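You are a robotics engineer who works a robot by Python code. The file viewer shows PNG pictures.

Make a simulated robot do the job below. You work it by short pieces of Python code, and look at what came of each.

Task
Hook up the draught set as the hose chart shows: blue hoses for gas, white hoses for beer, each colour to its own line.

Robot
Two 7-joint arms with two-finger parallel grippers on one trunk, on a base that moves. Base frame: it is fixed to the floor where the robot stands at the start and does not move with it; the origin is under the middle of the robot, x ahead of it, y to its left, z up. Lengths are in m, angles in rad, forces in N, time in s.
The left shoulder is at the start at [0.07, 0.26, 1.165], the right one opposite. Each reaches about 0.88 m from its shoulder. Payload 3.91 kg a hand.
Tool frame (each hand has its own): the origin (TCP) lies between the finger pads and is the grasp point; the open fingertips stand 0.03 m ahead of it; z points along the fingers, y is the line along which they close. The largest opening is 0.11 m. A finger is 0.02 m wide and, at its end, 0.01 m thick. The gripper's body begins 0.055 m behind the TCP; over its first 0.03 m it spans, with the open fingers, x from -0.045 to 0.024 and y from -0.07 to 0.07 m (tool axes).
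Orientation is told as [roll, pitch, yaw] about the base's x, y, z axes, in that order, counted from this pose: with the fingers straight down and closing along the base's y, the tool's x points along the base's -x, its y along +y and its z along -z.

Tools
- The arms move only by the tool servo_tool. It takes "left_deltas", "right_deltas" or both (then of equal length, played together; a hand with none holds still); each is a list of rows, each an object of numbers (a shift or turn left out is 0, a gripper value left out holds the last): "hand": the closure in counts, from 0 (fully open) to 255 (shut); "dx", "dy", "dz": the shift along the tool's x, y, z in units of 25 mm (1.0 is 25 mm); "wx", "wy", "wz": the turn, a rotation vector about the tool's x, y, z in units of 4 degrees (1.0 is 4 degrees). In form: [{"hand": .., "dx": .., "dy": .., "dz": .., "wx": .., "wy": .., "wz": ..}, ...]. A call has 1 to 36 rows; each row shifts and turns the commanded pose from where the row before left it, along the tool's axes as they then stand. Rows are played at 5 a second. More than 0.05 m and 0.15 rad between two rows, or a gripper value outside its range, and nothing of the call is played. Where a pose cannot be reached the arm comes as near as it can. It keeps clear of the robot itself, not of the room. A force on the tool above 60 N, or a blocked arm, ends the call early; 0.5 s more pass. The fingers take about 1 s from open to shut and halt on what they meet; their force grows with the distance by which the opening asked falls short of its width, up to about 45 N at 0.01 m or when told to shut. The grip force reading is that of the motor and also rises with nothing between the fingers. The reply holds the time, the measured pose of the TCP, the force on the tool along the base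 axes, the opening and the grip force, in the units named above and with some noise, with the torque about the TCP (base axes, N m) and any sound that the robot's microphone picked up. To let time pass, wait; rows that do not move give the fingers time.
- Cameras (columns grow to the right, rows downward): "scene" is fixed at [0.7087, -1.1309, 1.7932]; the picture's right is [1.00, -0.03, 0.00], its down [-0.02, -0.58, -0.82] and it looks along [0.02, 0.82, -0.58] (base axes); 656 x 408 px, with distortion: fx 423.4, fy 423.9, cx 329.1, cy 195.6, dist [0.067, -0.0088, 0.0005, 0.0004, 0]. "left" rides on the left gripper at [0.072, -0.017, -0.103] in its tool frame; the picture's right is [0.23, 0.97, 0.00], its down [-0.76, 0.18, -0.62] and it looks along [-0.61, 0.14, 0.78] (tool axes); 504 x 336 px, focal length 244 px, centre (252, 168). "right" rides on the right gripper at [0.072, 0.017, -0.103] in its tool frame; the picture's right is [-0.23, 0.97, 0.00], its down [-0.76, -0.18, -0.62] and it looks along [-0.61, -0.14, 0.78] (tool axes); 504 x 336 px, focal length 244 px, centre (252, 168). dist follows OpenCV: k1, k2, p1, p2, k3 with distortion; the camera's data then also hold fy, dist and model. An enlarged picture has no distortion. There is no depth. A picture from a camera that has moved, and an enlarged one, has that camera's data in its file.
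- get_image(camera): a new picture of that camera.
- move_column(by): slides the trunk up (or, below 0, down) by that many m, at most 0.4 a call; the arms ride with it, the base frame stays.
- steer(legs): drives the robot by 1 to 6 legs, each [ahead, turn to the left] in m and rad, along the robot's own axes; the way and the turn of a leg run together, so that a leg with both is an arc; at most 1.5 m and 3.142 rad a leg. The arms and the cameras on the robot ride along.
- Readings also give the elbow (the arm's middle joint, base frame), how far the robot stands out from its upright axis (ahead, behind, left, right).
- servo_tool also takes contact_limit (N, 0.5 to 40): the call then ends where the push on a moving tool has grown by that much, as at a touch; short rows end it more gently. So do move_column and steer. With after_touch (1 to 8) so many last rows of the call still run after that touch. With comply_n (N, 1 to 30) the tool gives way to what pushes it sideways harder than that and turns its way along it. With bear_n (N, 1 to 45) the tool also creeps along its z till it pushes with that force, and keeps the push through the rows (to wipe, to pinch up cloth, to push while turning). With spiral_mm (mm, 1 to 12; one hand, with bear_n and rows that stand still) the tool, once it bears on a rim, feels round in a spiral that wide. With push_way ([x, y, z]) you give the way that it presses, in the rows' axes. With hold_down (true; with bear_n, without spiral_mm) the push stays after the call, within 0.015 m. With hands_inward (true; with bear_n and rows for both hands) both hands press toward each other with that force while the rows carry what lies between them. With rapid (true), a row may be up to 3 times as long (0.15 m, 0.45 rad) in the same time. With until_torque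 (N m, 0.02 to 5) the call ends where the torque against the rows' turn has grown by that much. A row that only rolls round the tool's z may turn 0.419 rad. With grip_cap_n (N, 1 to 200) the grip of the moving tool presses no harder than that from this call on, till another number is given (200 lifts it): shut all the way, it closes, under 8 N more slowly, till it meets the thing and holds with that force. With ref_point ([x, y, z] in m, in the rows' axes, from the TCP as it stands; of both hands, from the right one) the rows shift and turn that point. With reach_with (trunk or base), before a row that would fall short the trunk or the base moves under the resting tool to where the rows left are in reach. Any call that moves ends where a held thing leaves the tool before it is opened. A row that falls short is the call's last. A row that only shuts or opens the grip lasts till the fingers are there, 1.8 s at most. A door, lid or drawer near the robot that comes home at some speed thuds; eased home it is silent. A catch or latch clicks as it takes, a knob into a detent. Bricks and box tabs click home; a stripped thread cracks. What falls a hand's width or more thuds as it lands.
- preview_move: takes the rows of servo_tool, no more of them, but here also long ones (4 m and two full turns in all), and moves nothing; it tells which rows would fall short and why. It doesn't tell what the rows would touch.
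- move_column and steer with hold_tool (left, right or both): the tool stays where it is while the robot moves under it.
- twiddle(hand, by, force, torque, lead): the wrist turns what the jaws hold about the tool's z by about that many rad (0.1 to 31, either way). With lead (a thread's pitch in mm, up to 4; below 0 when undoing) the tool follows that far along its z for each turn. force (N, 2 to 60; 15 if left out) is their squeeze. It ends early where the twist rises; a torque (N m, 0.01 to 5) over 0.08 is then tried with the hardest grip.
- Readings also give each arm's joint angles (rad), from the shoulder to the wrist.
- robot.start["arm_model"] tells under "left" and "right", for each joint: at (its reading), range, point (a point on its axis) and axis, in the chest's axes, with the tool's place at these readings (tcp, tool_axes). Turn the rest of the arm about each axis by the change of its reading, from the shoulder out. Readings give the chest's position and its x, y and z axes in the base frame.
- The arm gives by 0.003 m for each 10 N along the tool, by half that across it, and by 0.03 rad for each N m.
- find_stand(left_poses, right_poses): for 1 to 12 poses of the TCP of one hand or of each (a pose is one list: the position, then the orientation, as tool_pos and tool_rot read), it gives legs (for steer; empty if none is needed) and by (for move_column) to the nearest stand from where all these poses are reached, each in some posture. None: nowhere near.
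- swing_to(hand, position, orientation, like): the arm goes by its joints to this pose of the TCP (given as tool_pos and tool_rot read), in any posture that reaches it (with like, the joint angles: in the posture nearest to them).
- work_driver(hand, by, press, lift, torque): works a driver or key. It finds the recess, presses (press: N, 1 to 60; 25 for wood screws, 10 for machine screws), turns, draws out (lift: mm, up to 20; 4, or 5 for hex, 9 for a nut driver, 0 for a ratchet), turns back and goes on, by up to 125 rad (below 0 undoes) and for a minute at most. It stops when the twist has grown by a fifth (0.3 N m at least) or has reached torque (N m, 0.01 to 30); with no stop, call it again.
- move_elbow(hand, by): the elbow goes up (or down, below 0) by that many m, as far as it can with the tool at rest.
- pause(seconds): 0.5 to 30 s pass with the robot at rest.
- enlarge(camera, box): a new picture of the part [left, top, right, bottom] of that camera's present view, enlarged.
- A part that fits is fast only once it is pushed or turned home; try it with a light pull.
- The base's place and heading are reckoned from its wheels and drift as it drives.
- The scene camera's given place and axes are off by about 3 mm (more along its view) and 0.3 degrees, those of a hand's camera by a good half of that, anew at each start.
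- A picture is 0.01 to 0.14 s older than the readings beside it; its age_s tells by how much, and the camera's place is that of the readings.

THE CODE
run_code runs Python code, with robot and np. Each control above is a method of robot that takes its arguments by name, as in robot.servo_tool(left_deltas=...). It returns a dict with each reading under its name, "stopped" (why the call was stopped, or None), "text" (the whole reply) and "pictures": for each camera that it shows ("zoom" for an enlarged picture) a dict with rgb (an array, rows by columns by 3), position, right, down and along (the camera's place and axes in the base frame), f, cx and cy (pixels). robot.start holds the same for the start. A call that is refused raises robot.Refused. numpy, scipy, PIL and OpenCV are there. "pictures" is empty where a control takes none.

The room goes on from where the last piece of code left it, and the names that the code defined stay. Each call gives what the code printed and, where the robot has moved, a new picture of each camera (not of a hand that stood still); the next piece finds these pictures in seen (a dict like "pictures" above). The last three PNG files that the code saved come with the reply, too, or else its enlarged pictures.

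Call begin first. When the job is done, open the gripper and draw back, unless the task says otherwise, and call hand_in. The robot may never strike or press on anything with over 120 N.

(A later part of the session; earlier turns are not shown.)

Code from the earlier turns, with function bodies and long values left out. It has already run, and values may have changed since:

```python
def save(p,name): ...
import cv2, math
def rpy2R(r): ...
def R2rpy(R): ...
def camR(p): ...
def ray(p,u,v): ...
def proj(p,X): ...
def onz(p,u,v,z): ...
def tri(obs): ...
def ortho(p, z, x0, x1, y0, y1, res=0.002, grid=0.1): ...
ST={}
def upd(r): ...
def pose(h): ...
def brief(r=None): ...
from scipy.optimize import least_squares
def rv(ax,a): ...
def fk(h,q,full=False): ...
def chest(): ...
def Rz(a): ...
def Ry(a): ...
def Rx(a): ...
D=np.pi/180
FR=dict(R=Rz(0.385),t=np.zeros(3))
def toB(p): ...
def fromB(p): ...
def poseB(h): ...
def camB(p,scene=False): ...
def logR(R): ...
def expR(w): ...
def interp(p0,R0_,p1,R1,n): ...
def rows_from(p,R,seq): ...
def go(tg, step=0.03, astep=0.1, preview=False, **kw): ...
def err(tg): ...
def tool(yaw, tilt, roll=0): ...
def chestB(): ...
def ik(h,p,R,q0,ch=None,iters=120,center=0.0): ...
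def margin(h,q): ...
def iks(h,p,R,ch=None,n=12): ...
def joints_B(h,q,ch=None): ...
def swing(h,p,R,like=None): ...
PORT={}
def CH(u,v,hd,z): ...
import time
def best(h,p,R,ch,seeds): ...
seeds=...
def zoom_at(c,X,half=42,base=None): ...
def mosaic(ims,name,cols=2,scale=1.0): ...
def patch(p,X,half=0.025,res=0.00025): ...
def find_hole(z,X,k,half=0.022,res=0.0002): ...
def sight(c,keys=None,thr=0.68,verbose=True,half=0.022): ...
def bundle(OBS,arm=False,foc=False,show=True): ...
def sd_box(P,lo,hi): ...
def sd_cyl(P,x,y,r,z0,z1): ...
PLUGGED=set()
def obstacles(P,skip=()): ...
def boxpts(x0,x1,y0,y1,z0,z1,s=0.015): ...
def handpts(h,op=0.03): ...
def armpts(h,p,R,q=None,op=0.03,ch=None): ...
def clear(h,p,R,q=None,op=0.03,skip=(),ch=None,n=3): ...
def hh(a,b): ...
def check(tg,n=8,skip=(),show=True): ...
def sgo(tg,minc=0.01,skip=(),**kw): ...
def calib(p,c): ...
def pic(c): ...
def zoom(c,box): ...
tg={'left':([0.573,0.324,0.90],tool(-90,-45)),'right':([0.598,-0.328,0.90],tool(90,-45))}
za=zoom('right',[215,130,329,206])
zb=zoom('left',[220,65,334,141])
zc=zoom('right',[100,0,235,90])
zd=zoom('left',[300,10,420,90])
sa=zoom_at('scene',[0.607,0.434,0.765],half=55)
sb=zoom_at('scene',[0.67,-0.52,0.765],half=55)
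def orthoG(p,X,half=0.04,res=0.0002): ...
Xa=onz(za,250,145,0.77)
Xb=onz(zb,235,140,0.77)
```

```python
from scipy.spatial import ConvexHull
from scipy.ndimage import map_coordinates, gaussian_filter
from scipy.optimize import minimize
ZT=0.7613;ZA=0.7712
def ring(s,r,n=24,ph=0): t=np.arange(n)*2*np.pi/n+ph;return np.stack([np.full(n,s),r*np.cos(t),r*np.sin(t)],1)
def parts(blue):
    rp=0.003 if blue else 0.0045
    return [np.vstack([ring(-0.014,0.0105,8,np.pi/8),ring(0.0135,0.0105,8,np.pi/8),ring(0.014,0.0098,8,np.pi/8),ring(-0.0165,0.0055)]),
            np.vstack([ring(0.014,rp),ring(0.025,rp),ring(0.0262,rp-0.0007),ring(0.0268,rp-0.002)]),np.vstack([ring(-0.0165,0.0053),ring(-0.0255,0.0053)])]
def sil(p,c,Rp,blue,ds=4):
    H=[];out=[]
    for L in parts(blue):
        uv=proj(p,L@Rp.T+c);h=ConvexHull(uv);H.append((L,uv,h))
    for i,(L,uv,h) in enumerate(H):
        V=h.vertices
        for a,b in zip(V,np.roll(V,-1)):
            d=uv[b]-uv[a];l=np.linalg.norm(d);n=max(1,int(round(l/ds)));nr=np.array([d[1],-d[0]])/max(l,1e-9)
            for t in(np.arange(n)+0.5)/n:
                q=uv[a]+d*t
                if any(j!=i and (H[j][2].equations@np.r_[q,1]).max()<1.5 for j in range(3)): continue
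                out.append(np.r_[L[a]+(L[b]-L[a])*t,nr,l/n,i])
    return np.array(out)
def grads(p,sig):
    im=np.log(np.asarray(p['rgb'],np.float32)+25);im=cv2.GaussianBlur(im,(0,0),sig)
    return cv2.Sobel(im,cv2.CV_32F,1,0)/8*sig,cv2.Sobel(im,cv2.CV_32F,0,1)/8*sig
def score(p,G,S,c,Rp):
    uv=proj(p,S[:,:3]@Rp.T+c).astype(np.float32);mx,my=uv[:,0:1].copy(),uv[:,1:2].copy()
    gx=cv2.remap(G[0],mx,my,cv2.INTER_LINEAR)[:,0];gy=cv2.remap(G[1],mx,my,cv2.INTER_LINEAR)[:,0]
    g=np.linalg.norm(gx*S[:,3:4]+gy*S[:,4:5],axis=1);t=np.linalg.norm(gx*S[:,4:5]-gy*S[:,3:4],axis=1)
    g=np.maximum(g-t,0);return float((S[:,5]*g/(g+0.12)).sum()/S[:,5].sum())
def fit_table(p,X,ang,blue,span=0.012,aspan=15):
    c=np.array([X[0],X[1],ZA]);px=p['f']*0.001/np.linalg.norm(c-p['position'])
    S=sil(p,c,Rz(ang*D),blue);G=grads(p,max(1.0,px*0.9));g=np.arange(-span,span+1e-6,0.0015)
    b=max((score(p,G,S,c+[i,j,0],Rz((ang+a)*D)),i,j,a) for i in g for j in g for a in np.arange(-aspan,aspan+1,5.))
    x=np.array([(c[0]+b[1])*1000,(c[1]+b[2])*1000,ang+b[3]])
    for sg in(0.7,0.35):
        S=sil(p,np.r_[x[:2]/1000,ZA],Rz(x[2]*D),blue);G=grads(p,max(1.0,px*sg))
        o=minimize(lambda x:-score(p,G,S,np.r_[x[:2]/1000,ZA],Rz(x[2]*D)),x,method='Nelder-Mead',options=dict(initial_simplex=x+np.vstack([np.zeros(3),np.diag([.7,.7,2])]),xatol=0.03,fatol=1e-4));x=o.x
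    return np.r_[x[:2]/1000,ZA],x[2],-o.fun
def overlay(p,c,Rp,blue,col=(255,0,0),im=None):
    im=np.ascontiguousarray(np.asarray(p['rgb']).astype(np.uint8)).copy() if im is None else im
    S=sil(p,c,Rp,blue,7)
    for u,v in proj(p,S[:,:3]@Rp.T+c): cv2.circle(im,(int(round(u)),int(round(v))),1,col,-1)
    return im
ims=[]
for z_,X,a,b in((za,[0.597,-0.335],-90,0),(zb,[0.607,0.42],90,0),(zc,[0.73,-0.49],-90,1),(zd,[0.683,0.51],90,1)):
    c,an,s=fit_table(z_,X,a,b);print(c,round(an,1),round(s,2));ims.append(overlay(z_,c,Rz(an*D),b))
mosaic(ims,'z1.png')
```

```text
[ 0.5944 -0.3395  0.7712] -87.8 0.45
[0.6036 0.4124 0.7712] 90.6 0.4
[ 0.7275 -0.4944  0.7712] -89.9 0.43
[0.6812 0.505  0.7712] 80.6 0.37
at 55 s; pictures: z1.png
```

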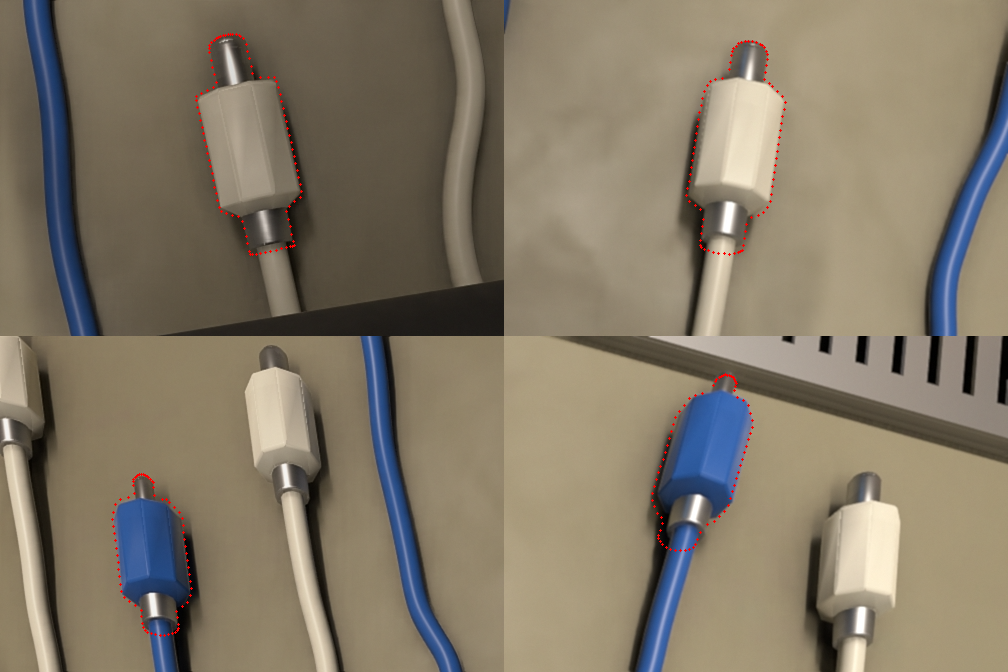

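```python
def parts(blue):
    rp=0.003 if blue else 0.0045
    return [np.vstack([ring(-0.013,0.0098,8,np.pi/8),ring(0.0128,0.0098,8,np.pi/8),ring(0.0135,0.009,8,np.pi/8),ring(-0.015,0.0055)]),
            np.vstack([ring(0.0135,rp),ring(0.0245,rp),ring(0.0257,rp-0.0007),ring(0.0263,rp-0.002)]),np.vstack([ring(-0.015,0.0053),ring(-0.023,0.0053)])]
def cnt(op): return int(round(np.clip(255*(1-op/0.11),0,255)))
def grip(d,n=1,**kw):
    return upd(robot.servo_tool(**{h+'_deltas':[dict(hand=(255 if o==0 else cnt(o)))]*n for h,o in d.items()},**kw))
TH=45
def grasp_pose(c,ang,up=0.0,ahead=0.018,below=0.020,th=None):
    th=TH if th is None else th
    a=np.array([np.cos(ang*D),np.sin(ang*D),0]);return np.array(c)-a*ahead+[0,0,below+up],tool(ang+180,th-90)
grip({'left':0.04,'right':0.04})
tg={'left':grasp_pose([0.571,0.312,ZA],90,0.04),'right':grasp_pose([0.5944,-0.3395,ZA],-88,0.04)}
sgo(tg);upd(robot.pause(seconds=0.5));err(tg);print(ST['left_opening'],ST['right_opening'])
PL={'left':([0.571,0.312,ZA],90),'right':([0.5944,-0.3395,ZA],-88)}
def look_plugs(hs,blue,span=0.012,aspan=15,name='z1.png'):
    ims=[]
    for h in hs:
        z_=zoom_at(h,PL[h][0],half=75);c,an,s=fit_table(z_,*PL[h],blue,span,aspan);print(h,c,round(an,1),round(s,2));PL[h]=(c,an);ims.append(overlay(z_,c,Rz(an*D),blue))
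    mosaic(ims,name)
look_plugs(['left','right'],0)
```

```text
clear {'left': (0.042, 'table', 'finger'), 'right': (0.042, 'table', 'finger')} hands (0.109, 'j5', 'j5') ikerr {'left': 0.0, 'right': 0.0} margin {'left': 0.04, 'right': 0.02}
left err mm [-1.5 -1.4 -0.5] deg [-0.02  0.04  0.14] F [ 0.4 -0.5  0.4] q [1.058, -0.038, -2.51, 1.148, -1.365, -0.264, 1.541]
right err mm [ 0.2 -0.7  1.1] deg [-0.02 -0.45  0.41] F [-0.1 -0.1 -0.1] q [1.063, 0.031, -2.478, 1.105, -1.337, -0.34, 1.405]
0.0399 0.04
left [0.5727 0.3042 0.7712] 91.9 0.53
right [ 0.5953 -0.34    0.7712] -88.0 0.56
at 58 s; pictures: scene, right, left, z1.png
```

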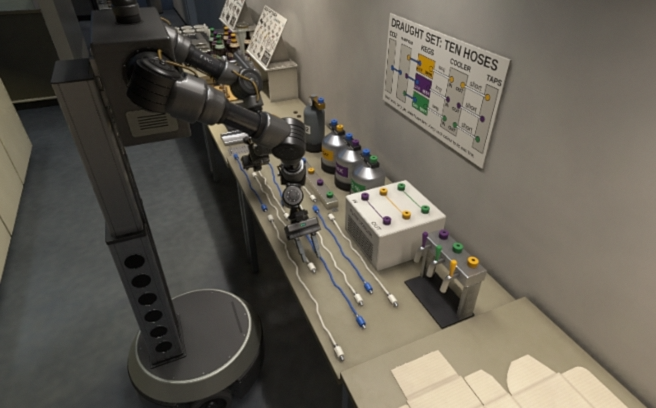

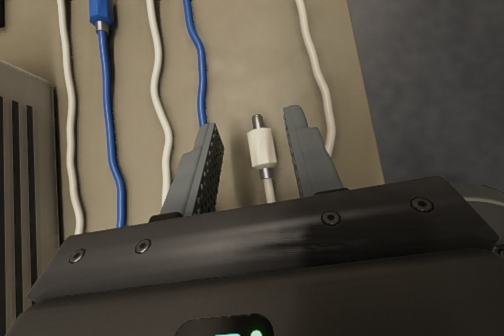

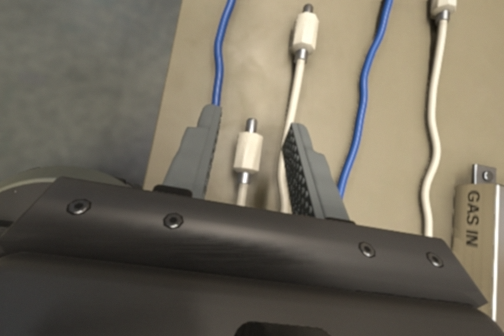

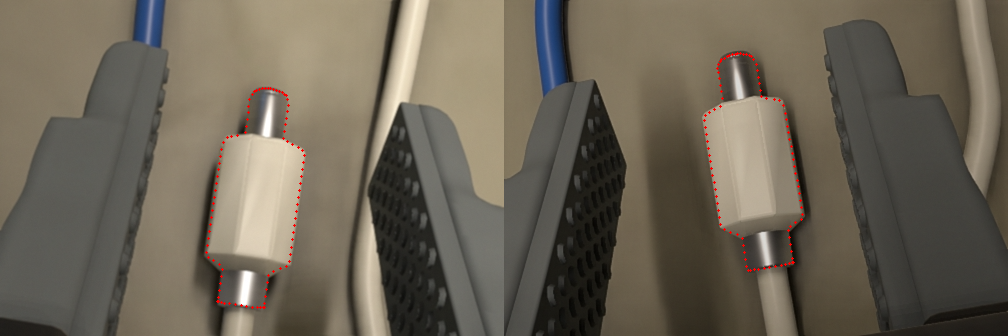

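```python
def fine(tg,n=2,tol=0.0006):
    for i in range(n):
        if max(max(np.linalg.norm(poseB(h)[0]-p),0.1*np.linalg.norm(logR(poseB(h)[1].T@R))) for h,(p,R) in tg.items())<tol: break
        go(tg)
grip({'left':0.028,'right':0.030})
tg={h:grasp_pose(*PL[h],0.014) for h in PL}
sgo(tg,minc=0.005);err(tg);fine(tg);err(tg)
look_plugs(['left','right'],0,0.003,5)
for h in PL:
    t={h:grasp_pose(*PL[h],-0.005)}
    r=go(t,step=0.002,contact_limit=3);print(poseB(h)[0],ST[h+'_force'],ST[h+'_moment'])
```

```text
clear {'left': (0.016, 'table', 'finger'), 'right': (0.016, 'table', 'finger')} hands (0.103, 'j5', 'j5') ikerr {'left': 0.0, 'right': 0.0} margin {'left': 0.03, 'right': 0.06}
left err mm [ 0.5 -0.6 -0.2] deg [-0.03  0.08 -0.19] F [0.9 0.8 0.1] q [0.969, -0.07, -2.487, 0.93, -1.342, -0.251, 1.422]
right err mm [ 0.7 -1.1 -1.1] deg [ 0.02  0.12 -0.18] F [ 0.5 -0.2  0.5] q [0.972, 0.024, -2.409, 0.915, -1.316, -0.379, 1.267]
left err mm [0.5 0.5 1.2] deg [-0.08  0.04 -0.23] F [-0.4 -0.6  0.4] q [0.974, -0.066, -2.485, 0.939, -1.344, -0.255, 1.426]
right err mm [ 0.1 -1.   1.6] deg [ 0.02  0.08 -0.14] F [-0.2  1.1 -0.5] q [0.977, 0.03, -2.407, 0.932, -1.319, -0.384, 1.276]
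left [0.5738 0.3052 0.7712] 91.9 0.54
right [ 0.5947 -0.3392  0.7712] -88.1 0.58
STOPPED stopped in row 10 (left hand): the force on the tool changed by as much as was asked; the commanded pose now lies on the row's line, as far along as the tool got
[0.5758 0.2859 0.7916] [-0.5, -1.1, -0.5] [0.0, 0.0, 0.02]
STOPPED stopped in row 11 (right hand): the force on the tool changed by as much as was asked; the commanded pose now lies on the row's line, as far along as the tool got
[ 0.5937 -0.322   0.7884] [-0.9, -0.6, -0.2] [-0.01, 0.01, 0.06]
at 66 s; pictures: scene, right, left, z1.png
```

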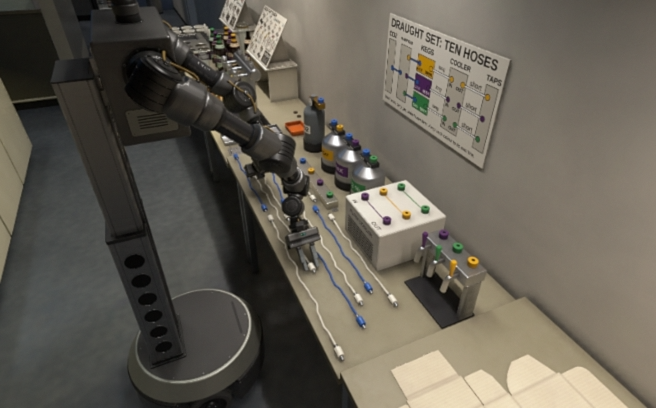

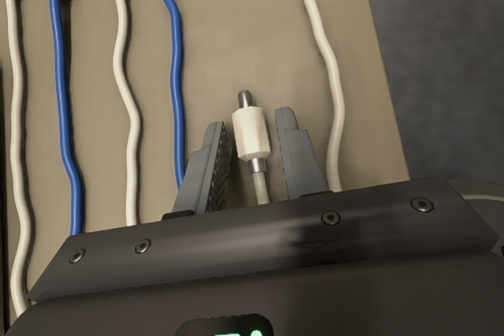

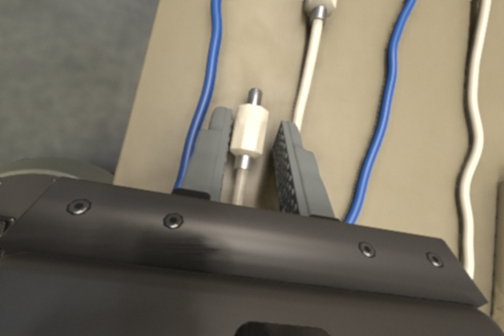

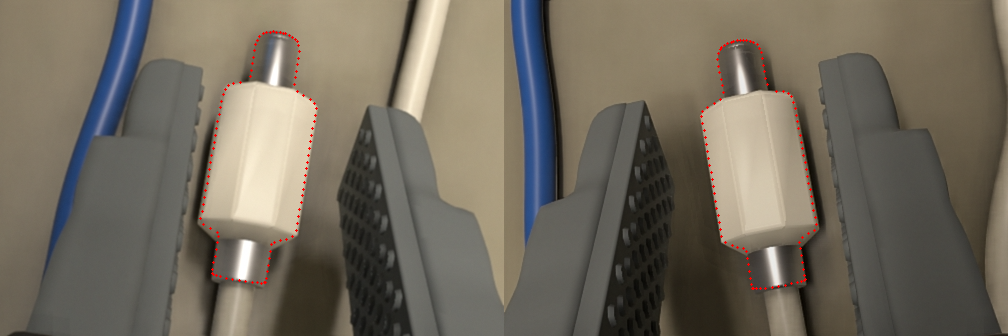

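```python
t0=time.time()
for i in range(6):
    upd(robot.pause(seconds=0.5));print(poseB('left')[0],poseB('right')[0],ST['left_tool_rot'],ST['left_force'],ST['right_force'])
print(time.time()-t0);t0=time.time()
for i in range(6):
    p=pic('left');print(p['position'],p['along'])
print(time.time()-t0)
```

```text
[0.5757 0.286  0.7917] [ 0.5941 -0.3222  0.7884] [-0.003, 0.785, -1.157] [0.0, 0.3, -0.2] [0.3, 0.2, 0.3]
[0.5757 0.286  0.7916] [ 0.5941 -0.3223  0.7884] [-0.003, 0.785, -1.157] [-0.3, -0.7, -0.1] [0.0, 0.1, -0.1]
[0.5757 0.286  0.7916] [ 0.5941 -0.3223  0.7884] [-0.003, 0.785, -1.157] [-0.2, 0.2, 0.4] [-0.7, -0.4, 1.1]
[0.5757 0.286  0.7916] [ 0.5941 -0.3223  0.7884] [-0.003, 0.785, -1.157] [-0.4, 0.9, -0.7] [0.9, 0.5, 0.1]
[0.5757 0.286  0.7916] [ 0.5941 -0.3223  0.7884] [-0.001, 0.785, -1.158] [0.3, -0.1, 0.0] [0.8, -0.2, 1.1]
[0.5757 0.286  0.7916] [ 0.5941 -0.3223  0.7884] [-0.003, 0.785, -1.16] [-0.5, 0.5, -0.1] [0.1, 0.7, 0.8]
3.223130702972412
[0.5608 0.2648 0.9151] [ 0.1343  0.1276 -0.9827]
[0.5608 0.2648 0.9151] [ 0.1343  0.1276 -0.9827]
[0.5608 0.2648 0.9151] [ 0.1343  0.1276 -0.9827]
[0.5608 0.2648 0.9151] [ 0.1343  0.1276 -0.9827]
[0.5608 0.2648 0.9151] [ 0.1343  0.1276 -0.9827]
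[0.5608 0.2648 0.9151] [ 0.1343  0.1276 -0.9827]
4.306669235229492
at 69 s; pictures: scene
```

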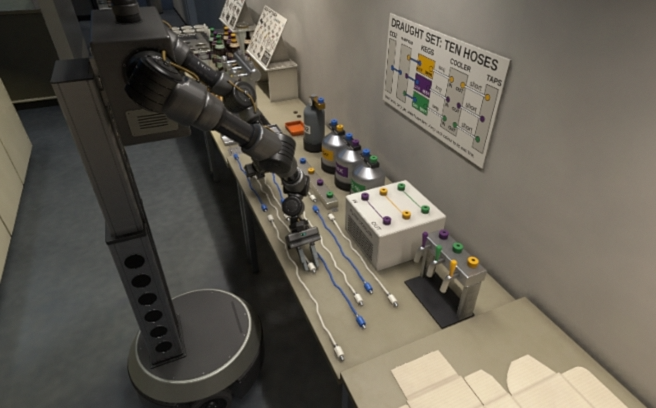

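```python
def rel(d,**kw):
    return go({h:(poseB(h)[0]+np.array(v,float),poseB(h)[1]) for h,v in d.items()},**kw)
look_plugs(['left','right'],0,0.003,5)
d={}
for h in PL:
    p,R=poseB(h);g=grasp_pose(*PL[h])[0];d[h]=np.r_[(g-p)[:2],0.001];print(h,d[h])
rel(d)
r=grip({'left':0,'right':0},grip_cap_n=200);brief()
GZ={h:zoom(h,[182,70,322,190]) for h in PL}
mosaic([GZ['left'],GZ['right']],'z1.png')
```

```text
left [0.5743 0.3055 0.7712] 92.0 0.51
right [ 0.5939 -0.3388  0.7712] -88.0 0.61
left [-0.0008  0.0015  0.001 ]
right [-0.0008  0.0015  0.001 ]
left [0.4245 0.4819 0.7935] [ 0.001  0.787 -1.156] F [-0.1, 0.0, 0.7] op 0.0177 gf 44.7 q [0.913, -0.061, -2.409, 0.819, -1.349, -0.318, 1.328]
right [ 0.6707 -0.072   0.7892] [-0.001  0.782  1.987] F [-0.4, -0.3, 1.0] op 0.0175 gf 45.0 q [0.906, 0.019, -2.328, 0.794, -1.307, -0.443, 1.168]
t 70.1 stopped None base [0.165, 0.0679, 0.38] chest [0.1646, 0.0672, 1.4251]
at 70 s; pictures: scene, right, left, z1.png
```

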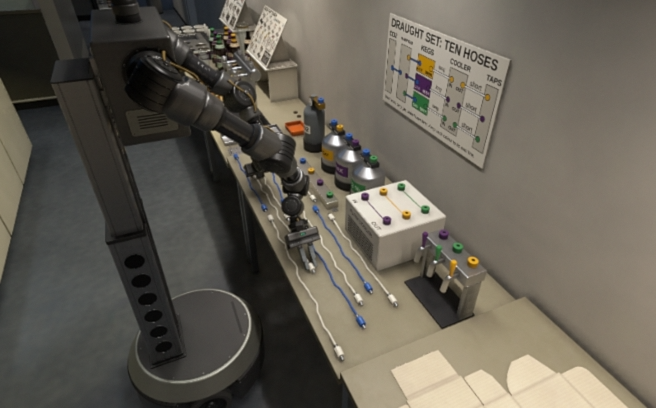

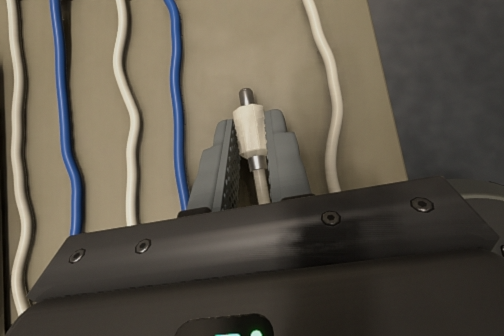

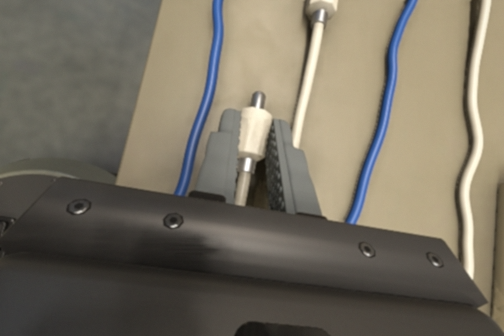

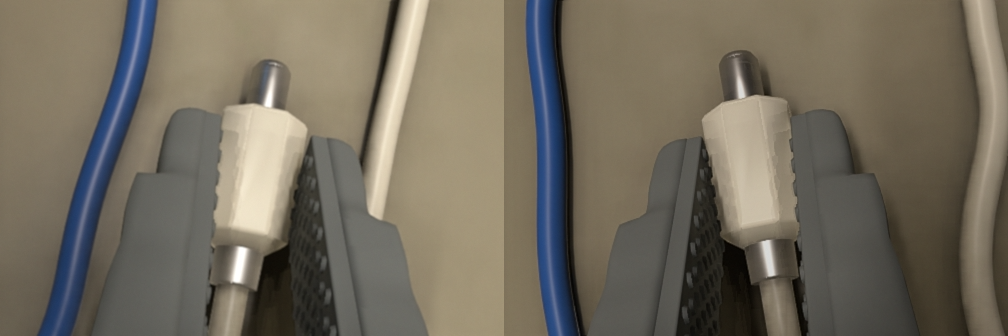

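```python
def camT(p,h):
    t,R=poseB(h);q=dict(p);q['position']=(p['position']-t)@R
    for k in('right','down','along'): q[k]=p[k]@R
    return q
IH={}
def inhand_from_table(h,blue,zrel=None):
    z_=zoom(h,[182,70,322,190]);c,an,s=fit_table(z_,*PL[h],blue,0.003,5);t,R=poseB(h)
    if zrel is not None:
        o=z_['position'];c=o+(c-o)*((t[2]-zrel-o[2])/(c[2]-o[2]))
    IH[h]=dict(c=(c-t)@R,R=R.T@Rz(an*D),blue=blue,ref=camT(z_,h));print(h,'in hand',IH[h]['c'],IH[h]['R'][:,0],round(s,2))
    return overlay(z_,c,Rz(an*D),blue)
ims=[inhand_from_table(h,0,0.0202) for h in('left','right')]
rel({'left':[0,-0.003,0.04],'right':[0,0.003,0.04]},step=0.01)
tg={'left':([0.58,0.28,0.93],tool(-90,0)),'right':([0.58,-0.30,0.93],tool(90,0))}
sgo(tg,step=0.015,astep=0.06);err(tg)
def inhand_view(hs=('left','right')):
    out=[]
    for h in hs:
        z_=camT(zoom(h,[182,70,322,190]),h);out.append(overlay(z_,IH[h]['c'],IH[h]['R'],IH[h]['blue']))
    return out
mosaic(ims+inhand_view(),'z1.png')
save(zoom('scene',[200,110,420,330]),'z2.png')
```

```text
left in hand [-0.0021 -0.0003  0.0265] [0.7059 0.0094 0.7082] 0.36
right in hand [0.0004 0.0017 0.0289] [0.7095 0.0007 0.7047] 0.45
clear {'left': (0.054, 'table', 'finger'), 'right': (0.052, 'table', 'finger')} hands (0.142, 'j5', 'j5') ikerr {'left': 0.0, 'right': 0.0} margin {'left': 0.05, 'right': 0.05}
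left err mm [-1.8 -0.3  2.1] deg [-0.11  0.11 -0.07] F [-0.3  0.1 -0.2] q [1.3, 0.674, -2.091, 1.874, -0.955, -0.393, 1.134]
right err mm [-0.5 -1.7 -1.2] deg [-0.06 -0.17  0.18] F [ 0.  -1.3  0.1] q [1.246, 0.735, -2.004, 1.848, -0.991, -0.403, 1.04]
at 76 s; pictures: scene, right, left, z1.png, z2.png
```

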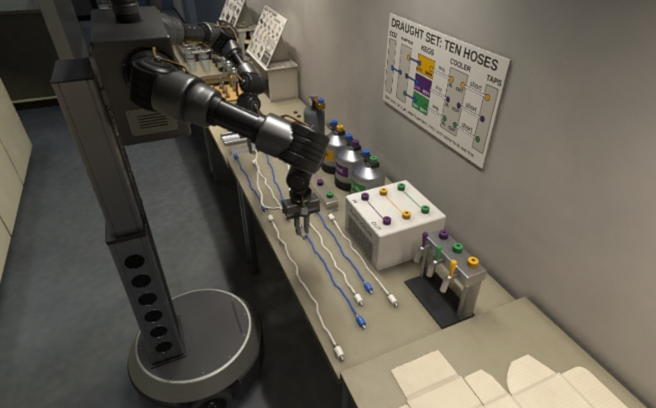

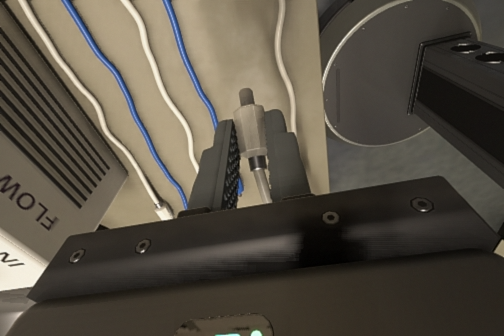

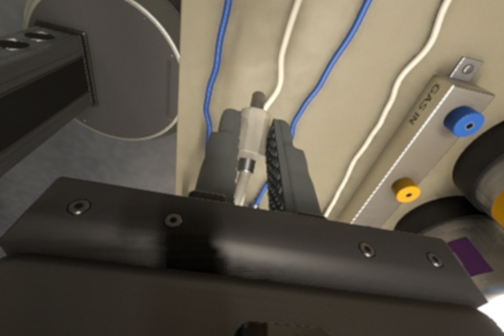

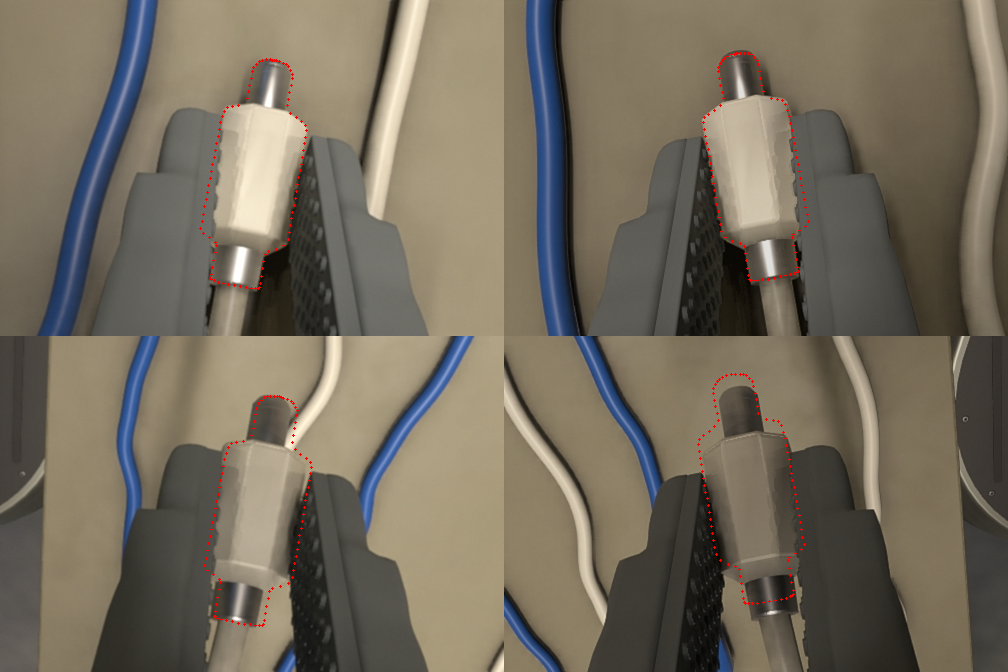

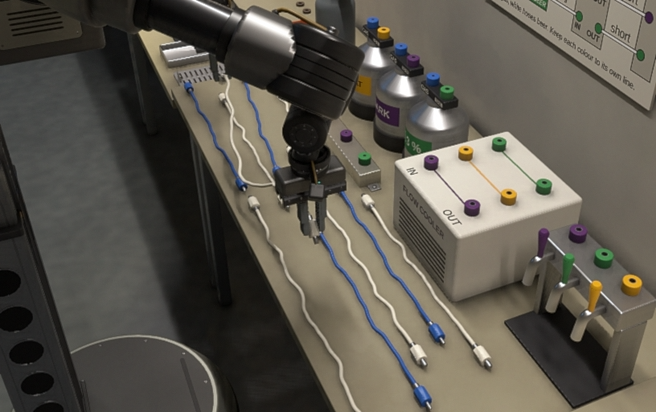

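```python
CT={}
for h,s in(('left',-1),('right',1)):
    M=np.array([[-s*0.2277,0.9737,0],[-0.7614,-s*0.178,-0.6234],[-0.607,-s*0.1418,0.782]]).T;U,_,Vt=np.linalg.svd(M);CT[h]=(np.array([0.072,s*0.0168,-0.103]),U@Vt)
def cpose(h,p=None):
    p=camB(robot.get_image(camera=h)['pictures'][h]) if p is None else p
    U,_,Vt=np.linalg.svd(camR(p));R=U@Vt@CT[h][1].T;return p['position']-R@CT[h][0],R
def fpose(h):
    c,C=chestB();p,R=fk(h,ST[h+'_joint angles']);return C@p+c,C@R
for i in range(6):
    upd(robot.pause(seconds=0.5))
    print(' | '.join('%s %s %s'%(np.round(poseB(h)[0]*1000,1),np.round(cpose(h)[0]*1000,1),np.round(fpose(h)[0]*1000,1)) for h in('left','right')))
    upd(robot.servo_tool(left_deltas=[dict(dz=-0.8)],right_deltas=[dict(dz=-0.8)]))
```

```text
[578.7 280.  931.6] [577.  280.2 932. ] [577.6 281.  930.4] | [ 580.8 -301.4  927.9] [ 577.4 -299.5  927.8] [ 579.3 -300.2  926.9]
[577.8 278.7 951.4] [577.5 278.1 952.2] [578.2 279.1 951.1] | [ 580.1 -300.2  948.9] [ 579.4 -300.4  950.2] [ 579.3 -300.   947.8]
[578.3 279.3 969.7] [577.9 279.5 969.9] [577.9 279.9 969.9] | [ 578.4 -299.8  968.4] [ 577.2 -299.7  967.1] [ 577.5 -299.   966.6]
[577.6 278.9 991.2] [579.  280.7 991.6] [577.8 279.2 989.8] | [ 578.4 -298.5  986.7] [ 579.  -300.8  986.9] [ 579.3 -298.9  986.5]
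[ 578.4  280.2 1009.7] [ 578.6  278.2 1010.3] [ 577.6  279.3 1010.7] | [ 580.  -299.7 1008.8] [ 578.1 -300.6 1008.3] [ 578.2 -300.6 1008.2]
[ 578.3  279.5 1031.1] [ 579.1  280.4 1030.3] [ 578.1  279.3 1030.8] | [ 578.  -300.1 1028.4] [ 577.6 -301.  1029. ] [ 578.6 -300.3 1028.6]
at 88 s; pictures: scene, right, left
```

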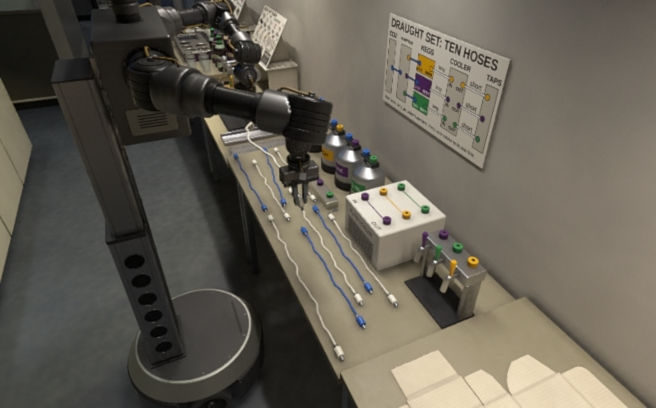

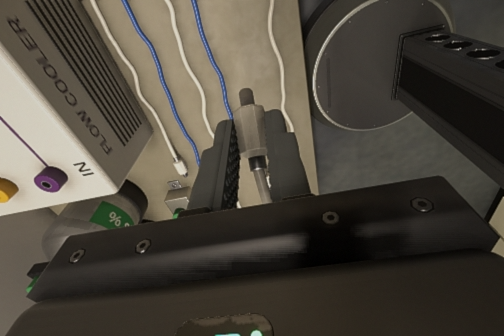

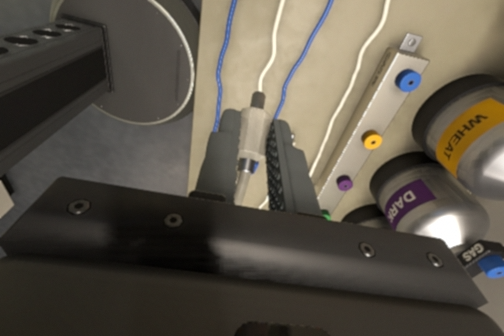

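```python
def poseB(h):
    p,R=pose(h);p,R=toB(p),FR['R'].T@R
    c,C=chestB();U,_,Vt=np.linalg.svd(C);C=U@Vt;x,Q=fk(h,ST[h+'_joint angles']);x=C@x+c;Q=C@Q
    return 0.45*p+0.55*x,R@expR(0.4*logR(R.T@Q))
def attach(p,c):
    if c=='scene': return calib(camB(p,True),c)
    t,R=poseB(c);q=dict(p);q['position']=t+R@CT[c][0];q['right'],q['down'],q['along']=(R@CT[c][1]).T
    return calib(q,c)
def pic(c): return attach(robot.get_image(camera=c)['pictures'][c],c)
def zoom(c,box): return attach(robot.enlarge(camera=c,box=[int(round(b)) for b in box])['pictures']['zoom'],c)
upd(robot.pause(seconds=0.5))
for h in IH:
    old=IH[h]['ref'];new=camT(pic(h),h);M=camR(new)@camR(old).T
    c=new['position']+M@(IH[h]['c']-old['position']);o=new['position'];dn=np.array([-1,0,1])/2**.5
    c=o+(c-o)*(0.0202-o@dn)/((c-o)@dn);IH[h]['c']=c;IH[h]['R']=M@IH[h]['R'];print(h,c,IH[h]['R'][:,0])
tg={'left':([0.62,0.24,1.10],tool(-45,45)),'right':([0.62,-0.28,1.10],tool(45,45))}
sgo(tg,step=0.015,astep=0.06);err(tg)
mosaic(inhand_view(),'z1.png')
save(zoom('scene',[200,70,420,290]),'z2.png')
```

```text
left [-0.002   0.0003  0.0265] [0.7079 0.0074 0.7063]
right [-0.0008 -0.0001  0.0278] [0.7101 0.0001 0.7041]
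clear {'left': (0.263, 'co2b', 'body'), 'right': (0.21, 'cooler', 'finger')} hands (0.431, 'body', 'body') ikerr {'left': 0.0, 'right': 0.0} margin {'left': 0.22, 'right': 0.26}
left err mm [ 0.5 -0.1  0.5] deg [-0.21 -0.27 -0.22] F [-0.4 -1.  -0.2] q [1.25, 1.155, -1.834, 2.292, -0.318, -0.513, 1.412]
right err mm [-0.1 -0.9  0.7] deg [-0.2   0.1  -0.14] F [ 0.4  0.9 -0.1] q [1.197, 1.255, -1.749, 2.251, -0.356, -0.391, 1.358]
at 93 s; pictures: scene, right, left, z1.png, z2.png
```

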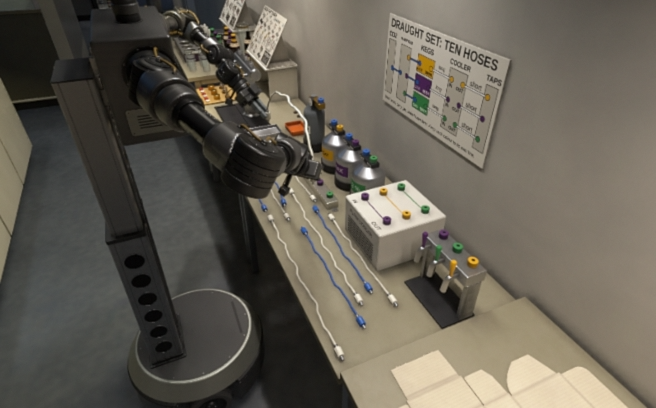

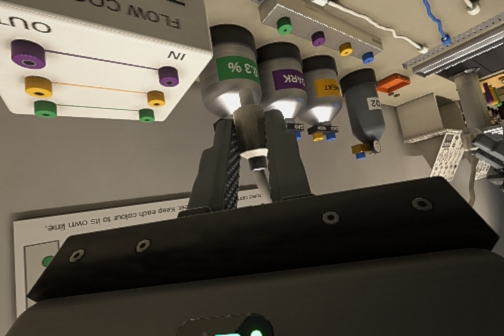

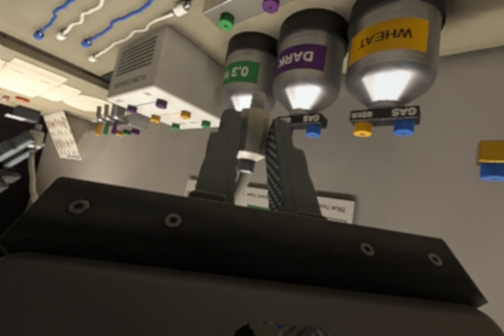

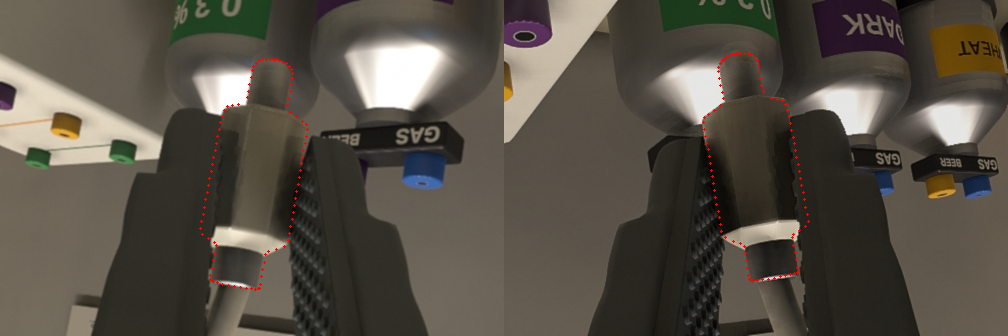

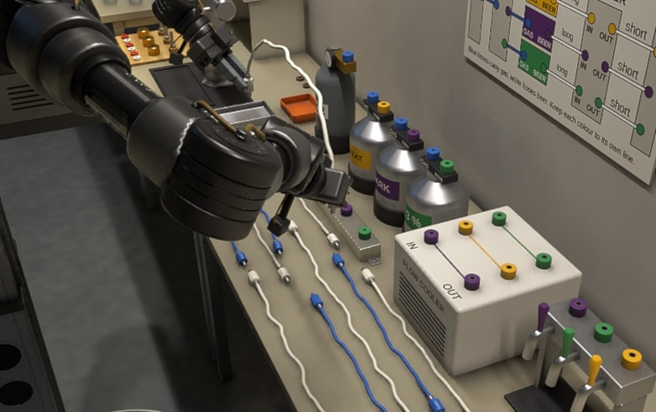

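```python
TIP=0.0263
def ins_pose(h,k,yaw,up=0.0,X=None):
    # tool pose with the plug axis vertical and the pin tip 'up' above the hole
    ih=IH.get(h) or dict(c=np.array([-0.0014,0,0.0269]),R=np.array([[.7071,0,-.7071],[0,1,0],[.7071,0,.7071]]))
    a=ih['R'][:,0];R=tool(yaw,math.atan2(a[0],a[2])/D);X=PORT[k] if X is None else X
    return X+[0,0,up]-R@(ih['c']+a*TIP),R
SE=[[1.1,0.4,-1.3,1.2,-0.7,-0.3,1.3],[0.8,0.3,-0.8,1.3,-0.4,-1.0,1.0]]
def evalpose(h,p,R,ch,skip=()):
    m,q=best(h,p,R,ch,SE)
    if q is None: return -1,-1,None
    return round(m,2),clear(h,p,R,q,0.02,skip,ch)[0],np.round(q,2)
for u in(0.28,0.32):
  for hd in(0,-15):
    for z in(1.22,1.32):
        ch=CH(u,0,hd,z);print(u,hd,z,[evalpose('left',*ins_pose('left','kGb',y,-0.013),ch,['kGb'])[:2] for y in(-30,-45)],[evalpose('right',*ins_pose('right','iG',y,-0.013),ch,['iG'])[:2] for y in(25,45)])
```

```text
0.28 0 1.22 [(0.42, (0.023, 'kegG', 'finger')), (0.54, (0.023, 'kegG', 'finger'))] [(0.59, (0.025, 'cooler', 'finger')), (0.63, (0.025, 'cooler', 'finger'))]
0.28 0 1.32 [(0.47, (0.023, 'kegG', 'finger')), (0.53, (0.023, 'kegG', 'finger'))] [(0.81, (0.025, 'cooler', 'finger')), (0.75, (0.025, 'cooler', 'finger'))]
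0.28 -15 1.22 [(0.38, (0.023, 'kegG', 'finger')), (0.51, (0.023, 'kegG', 'finger'))] [(0.6, (0.025, 'cooler', 'finger')), (0.62, (0.025, 'cooler', 'finger'))]
0.28 -15 1.32 [(0.52, (0.023, 'kegG', 'finger')), (0.62, (0.023, 'kegG', 'finger'))] [(0.68, (0.025, 'cooler', 'finger')), (0.61, (0.025, 'cooler', 'finger'))]
0.32 0 1.22 [(0.39, (0.023, 'kegG', 'finger')), (0.52, (0.023, 'kegG', 'finger'))] [(0.59, (0.025, 'cooler', 'finger')), (0.63, (0.025, 'cooler', 'finger'))]
0.32 0 1.32 [(0.49, (0.023, 'kegG', 'finger')), (0.57, (0.023, 'kegG', 'finger'))] [(0.81, (0.025, 'cooler', 'finger')), (0.77, (0.025, 'cooler', 'finger'))]
0.32 -15 1.22 [(0.29, (0.023, 'kegG', 'finger')), (0.49, (0.023, 'kegG', 'finger'))] [(0.59, (0.025, 'cooler', 'finger')), (0.62, (0.025, 'cooler', 'finger'))]
0.32 -15 1.32 [(0.41, (0.023, 'kegG', 'finger')), (0.57, (0.023, 'kegG', 'finger'))] [(0.78, (0.025, 'cooler', 'finger')), (0.71, (0.025, 'cooler', 'finger'))]
at 93 s; pictures: none, as the robot has not moved
```

```python
def localize(O,apply=True):
    POS=np.array([o['pos'] for o in O]);DD=np.array([o['R']@o['d'] for o in O]);P=np.array([PORT[o['k']] for o in O]);c0=P.mean(0)
    def e_(x):
        Q=Rz(x[3]);o=(POS-c0)@Q.T+c0+x[:3];d=DD@Q.T;w=P-o;return w-d*(w*d).sum(1)[:,None]
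    s=least_squares(lambda x:np.r_[e_(x).ravel()/0.0007,x[2]/0.0007,x[:2]/0.03,x[3]/0.03],np.zeros(4),x_scale=0.001,loss='soft_l1',f_scale=1.5);x=s.x
    print('localize shift mm',np.round(x[:3]*1000,1),'deg',round(x[3]/D,2),'res mm',np.round(np.linalg.norm(e_(x),axis=1)*1000,1))
    if apply:
        Q=Rz(x[3]);dx=np.r_[x[:2],0];t=FR['t']+FR['R']@(c0-Q.T@(c0+dx));FR['R']=FR['R']@Q.T;FR['t']=t
    return x
def free(): return [k for k in PORT if k not in PLUGGED]
r=upd(robot.steer(legs=[[0.11,0]]));print(r['stopped'])
r=upd(robot.move_column(by=-0.10,hold_tool='both'));brief()
O=sight('left',free(),half=0.03)+sight('right',free(),half=0.03);localize(O)
save(zoom('scene',[220,60,440,280]),'z2.png')
```

```text
None
left [0.587  0.4952 1.101 ] [ 0.002 -0.784 -0.406] F [-0.9, -0.3, 0.1] op 0.0177 gf 44.9 q [1.58, 1.185, -1.773, 2.447, -0.675, -0.433, 1.805]
right [0.7804 0.014  1.1005] [-0.004 -0.78   1.17 ] F [0.1, -0.4, -0.9] op 0.0175 gf 44.8 q [1.485, 1.309, -1.649, 2.4, -0.695, -0.305, 1.686]
t 97.3 stopped None base [0.2628, 0.1076, 0.383] chest [0.2657, 0.1079, 1.3298]
left kYg(0.8,-1.2) kYb(3.2,-2.4) kPg(3.0,-3.5) kGb(4.0,-7.5) iP(2.2,-8.6) iY(2.7,-8.8) iG(3.9,-9.1) oY(3.8,-13.6) oG(4.3,-12.5)
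right kYg(-2.6,-6.0) kYb(-0.1,0.6) kPg(-0.3,0.9) kPb(-0.2,0.8) mB(-0.2,0.2) mY(-0.2,1.2) iP(0.6,1.4) iY(0.7,1.1) iG(1.3,1.0) oY(1.9,0.4) oG(1.9,0.0)
localize shift mm [ 1.2  0.7 -1.5] deg 0.05 res mm [0.8 0.5 0.4 0.7 1.2 1.1 1.2 1.8 1.5 2.7 1.2 1.1 1.1 1.1 0.4 0.9 0.9 0.9 1.5 1. ]
at 97 s; pictures: scene, right, left, z2.png
```

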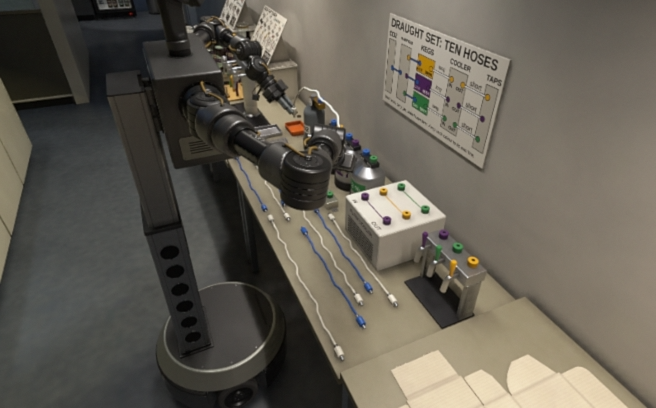

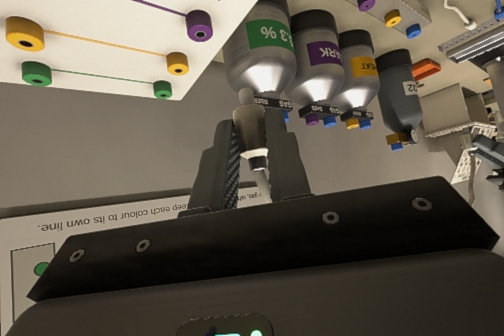

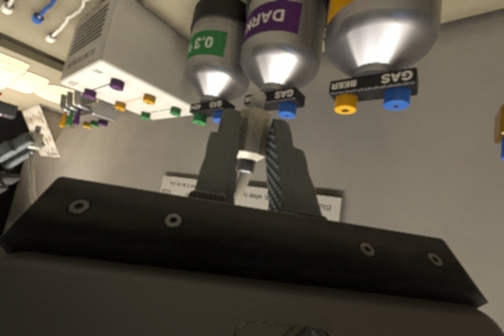

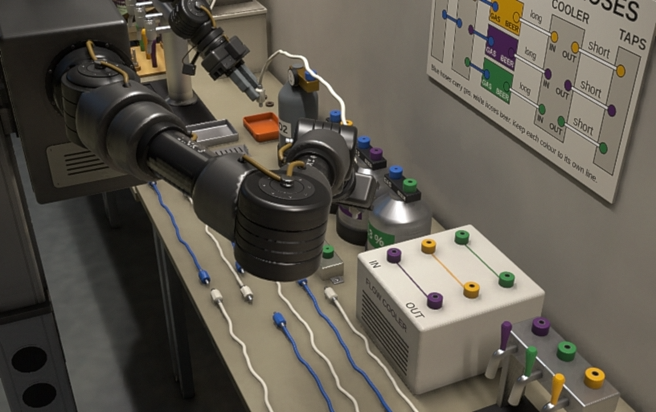

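```python
tg={'left':ins_pose('left','kGb',-35,0.085),'right':ins_pose('right','iG',35,0.14,X=PORT['iG']+[-0.04,-0.2,0])}
sgo(tg,step=0.015,astep=0.06);err(tg)
save(zoom('scene',[280,70,500,250]),'z2.png')
```

```text
clear {'left': (0.099, 'kGg', 'finger'), 'right': (0.136, 'handles', 'finger')} hands (0.266, 'body', 'body') ikerr {'left': 0.0, 'right': 0.0} margin {'left': 0.12, 'right': 0.21}
left err mm [ 2.1  1.  -3.5] deg [ 0.17 -0.04 -0.2 ] F [-0.1  0.5 -1. ] q [1.6, 0.094, -1.721, 1.452, -0.81, -0.466, 2.18]
right err mm [ 3.1 -1.1 -2.8] deg [ 0.06  0.03 -0.24] F [ 0.8  0.6 -0.8] q [1.524, 1.124, -1.573, 1.452, -0.757, 0.188, 1.36]
at 104 s; pictures: scene, right, left, z2.png
```

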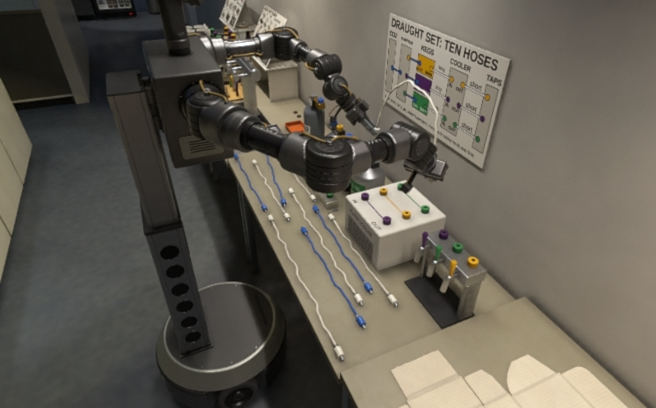

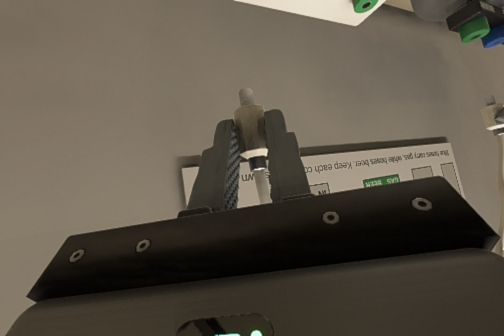

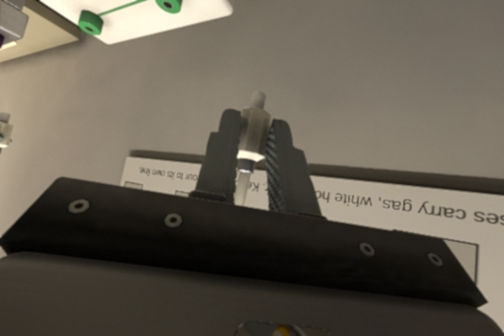

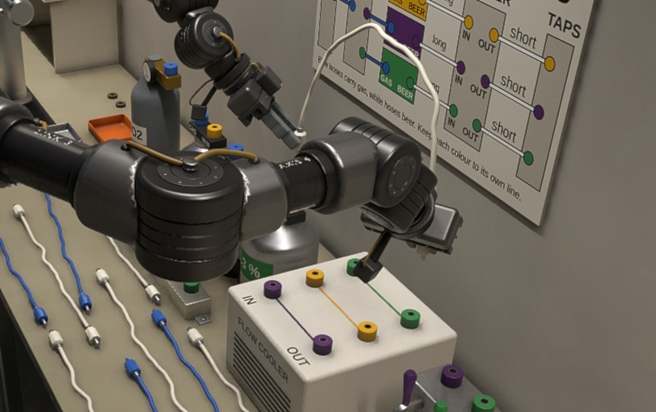

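```python
def tip(h):
    t,R=poseB(h);return t+R@(IH[h]['c']+IH[h]['R'][:,0]*TIP)
def plugB(h):
    t,R=poseB(h);return t+R@IH[h]['c'],R@IH[h]['R']
def see_hole(h,k,half=50):
    z_=zoom_at(h,PORT[k],half=half);Y,s=find_hole(z_,PORT[k],k,0.016)
    print(h,k,'hole-map',np.round((Y-PORT[k])*1000,1),'score',round(s,2),'tip-hole',np.round((tip(h)-Y)*1000,1));return Y,s
def align_view(h,k,Y=None):
    z_=zoom(h,[152,0,352,133+40]);im=overlay(z_,*plugB(h),IH[h]['blue']);Y=PORT[k] if Y is None else Y
    t=np.linspace(0,2*np.pi,24)
    for u,v in proj(z_,Y+0.014*np.stack([np.cos(t),np.sin(t),0*t],1)): cv2.circle(im,(int(u),int(v)),1,(0,255,255),-1)
    T=tip(h);u,v=proj(z_,[T[0],T[1],Y[2]]);cv2.drawMarker(im,(int(u),int(v)),(255,0,0),0,9)
    return im
tg={'left':ins_pose('left','kGb',-35,0.025),'right':ins_pose('right','iG',35,0.085,X=PORT['iG']+[-0.03,-0.15,0])}
sgo(tg,step=0.01,skip=['kGb']);upd(robot.pause(seconds=0.5));err(tg)
Y,s=see_hole('left','kGb')
zr=zoom_at('right',tip('left'),half=60)
mosaic([align_view('left','kGb',Y),overlay(zr,*plugB('left'),0)],'z1.png')
```

```text
clear {'left': (0.049, 'kGg', 'finger'), 'right': (0.104, 'handles', 'cam')} hands (0.217, 'body', 'body') ikerr {'left': 0.0, 'right': 0.0} margin {'left': 0.49, 'right': 0.73}
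left err mm [-0.2 -0.7  1.3] deg [-0.03  0.    0.09] F [-0.1 -0.3 -0.2] q [1.513, 0.082, -1.792, 1.415, -0.689, -0.508, 2.119]
right err mm [-1.1 -0.5 -0.7] deg [-0.04  0.13  0.23] F [-0.5 -0.2 -0.1] q [1.405, 1.054, -1.58, 1.501, -0.637, 0.075, 1.396]
left kGb hole-map [ 3.  -0.2  0. ] score 0.95 tip-hole [-3.1 -0.5 26.3]
at 107 s; pictures: scene, right, left, z1.png
```

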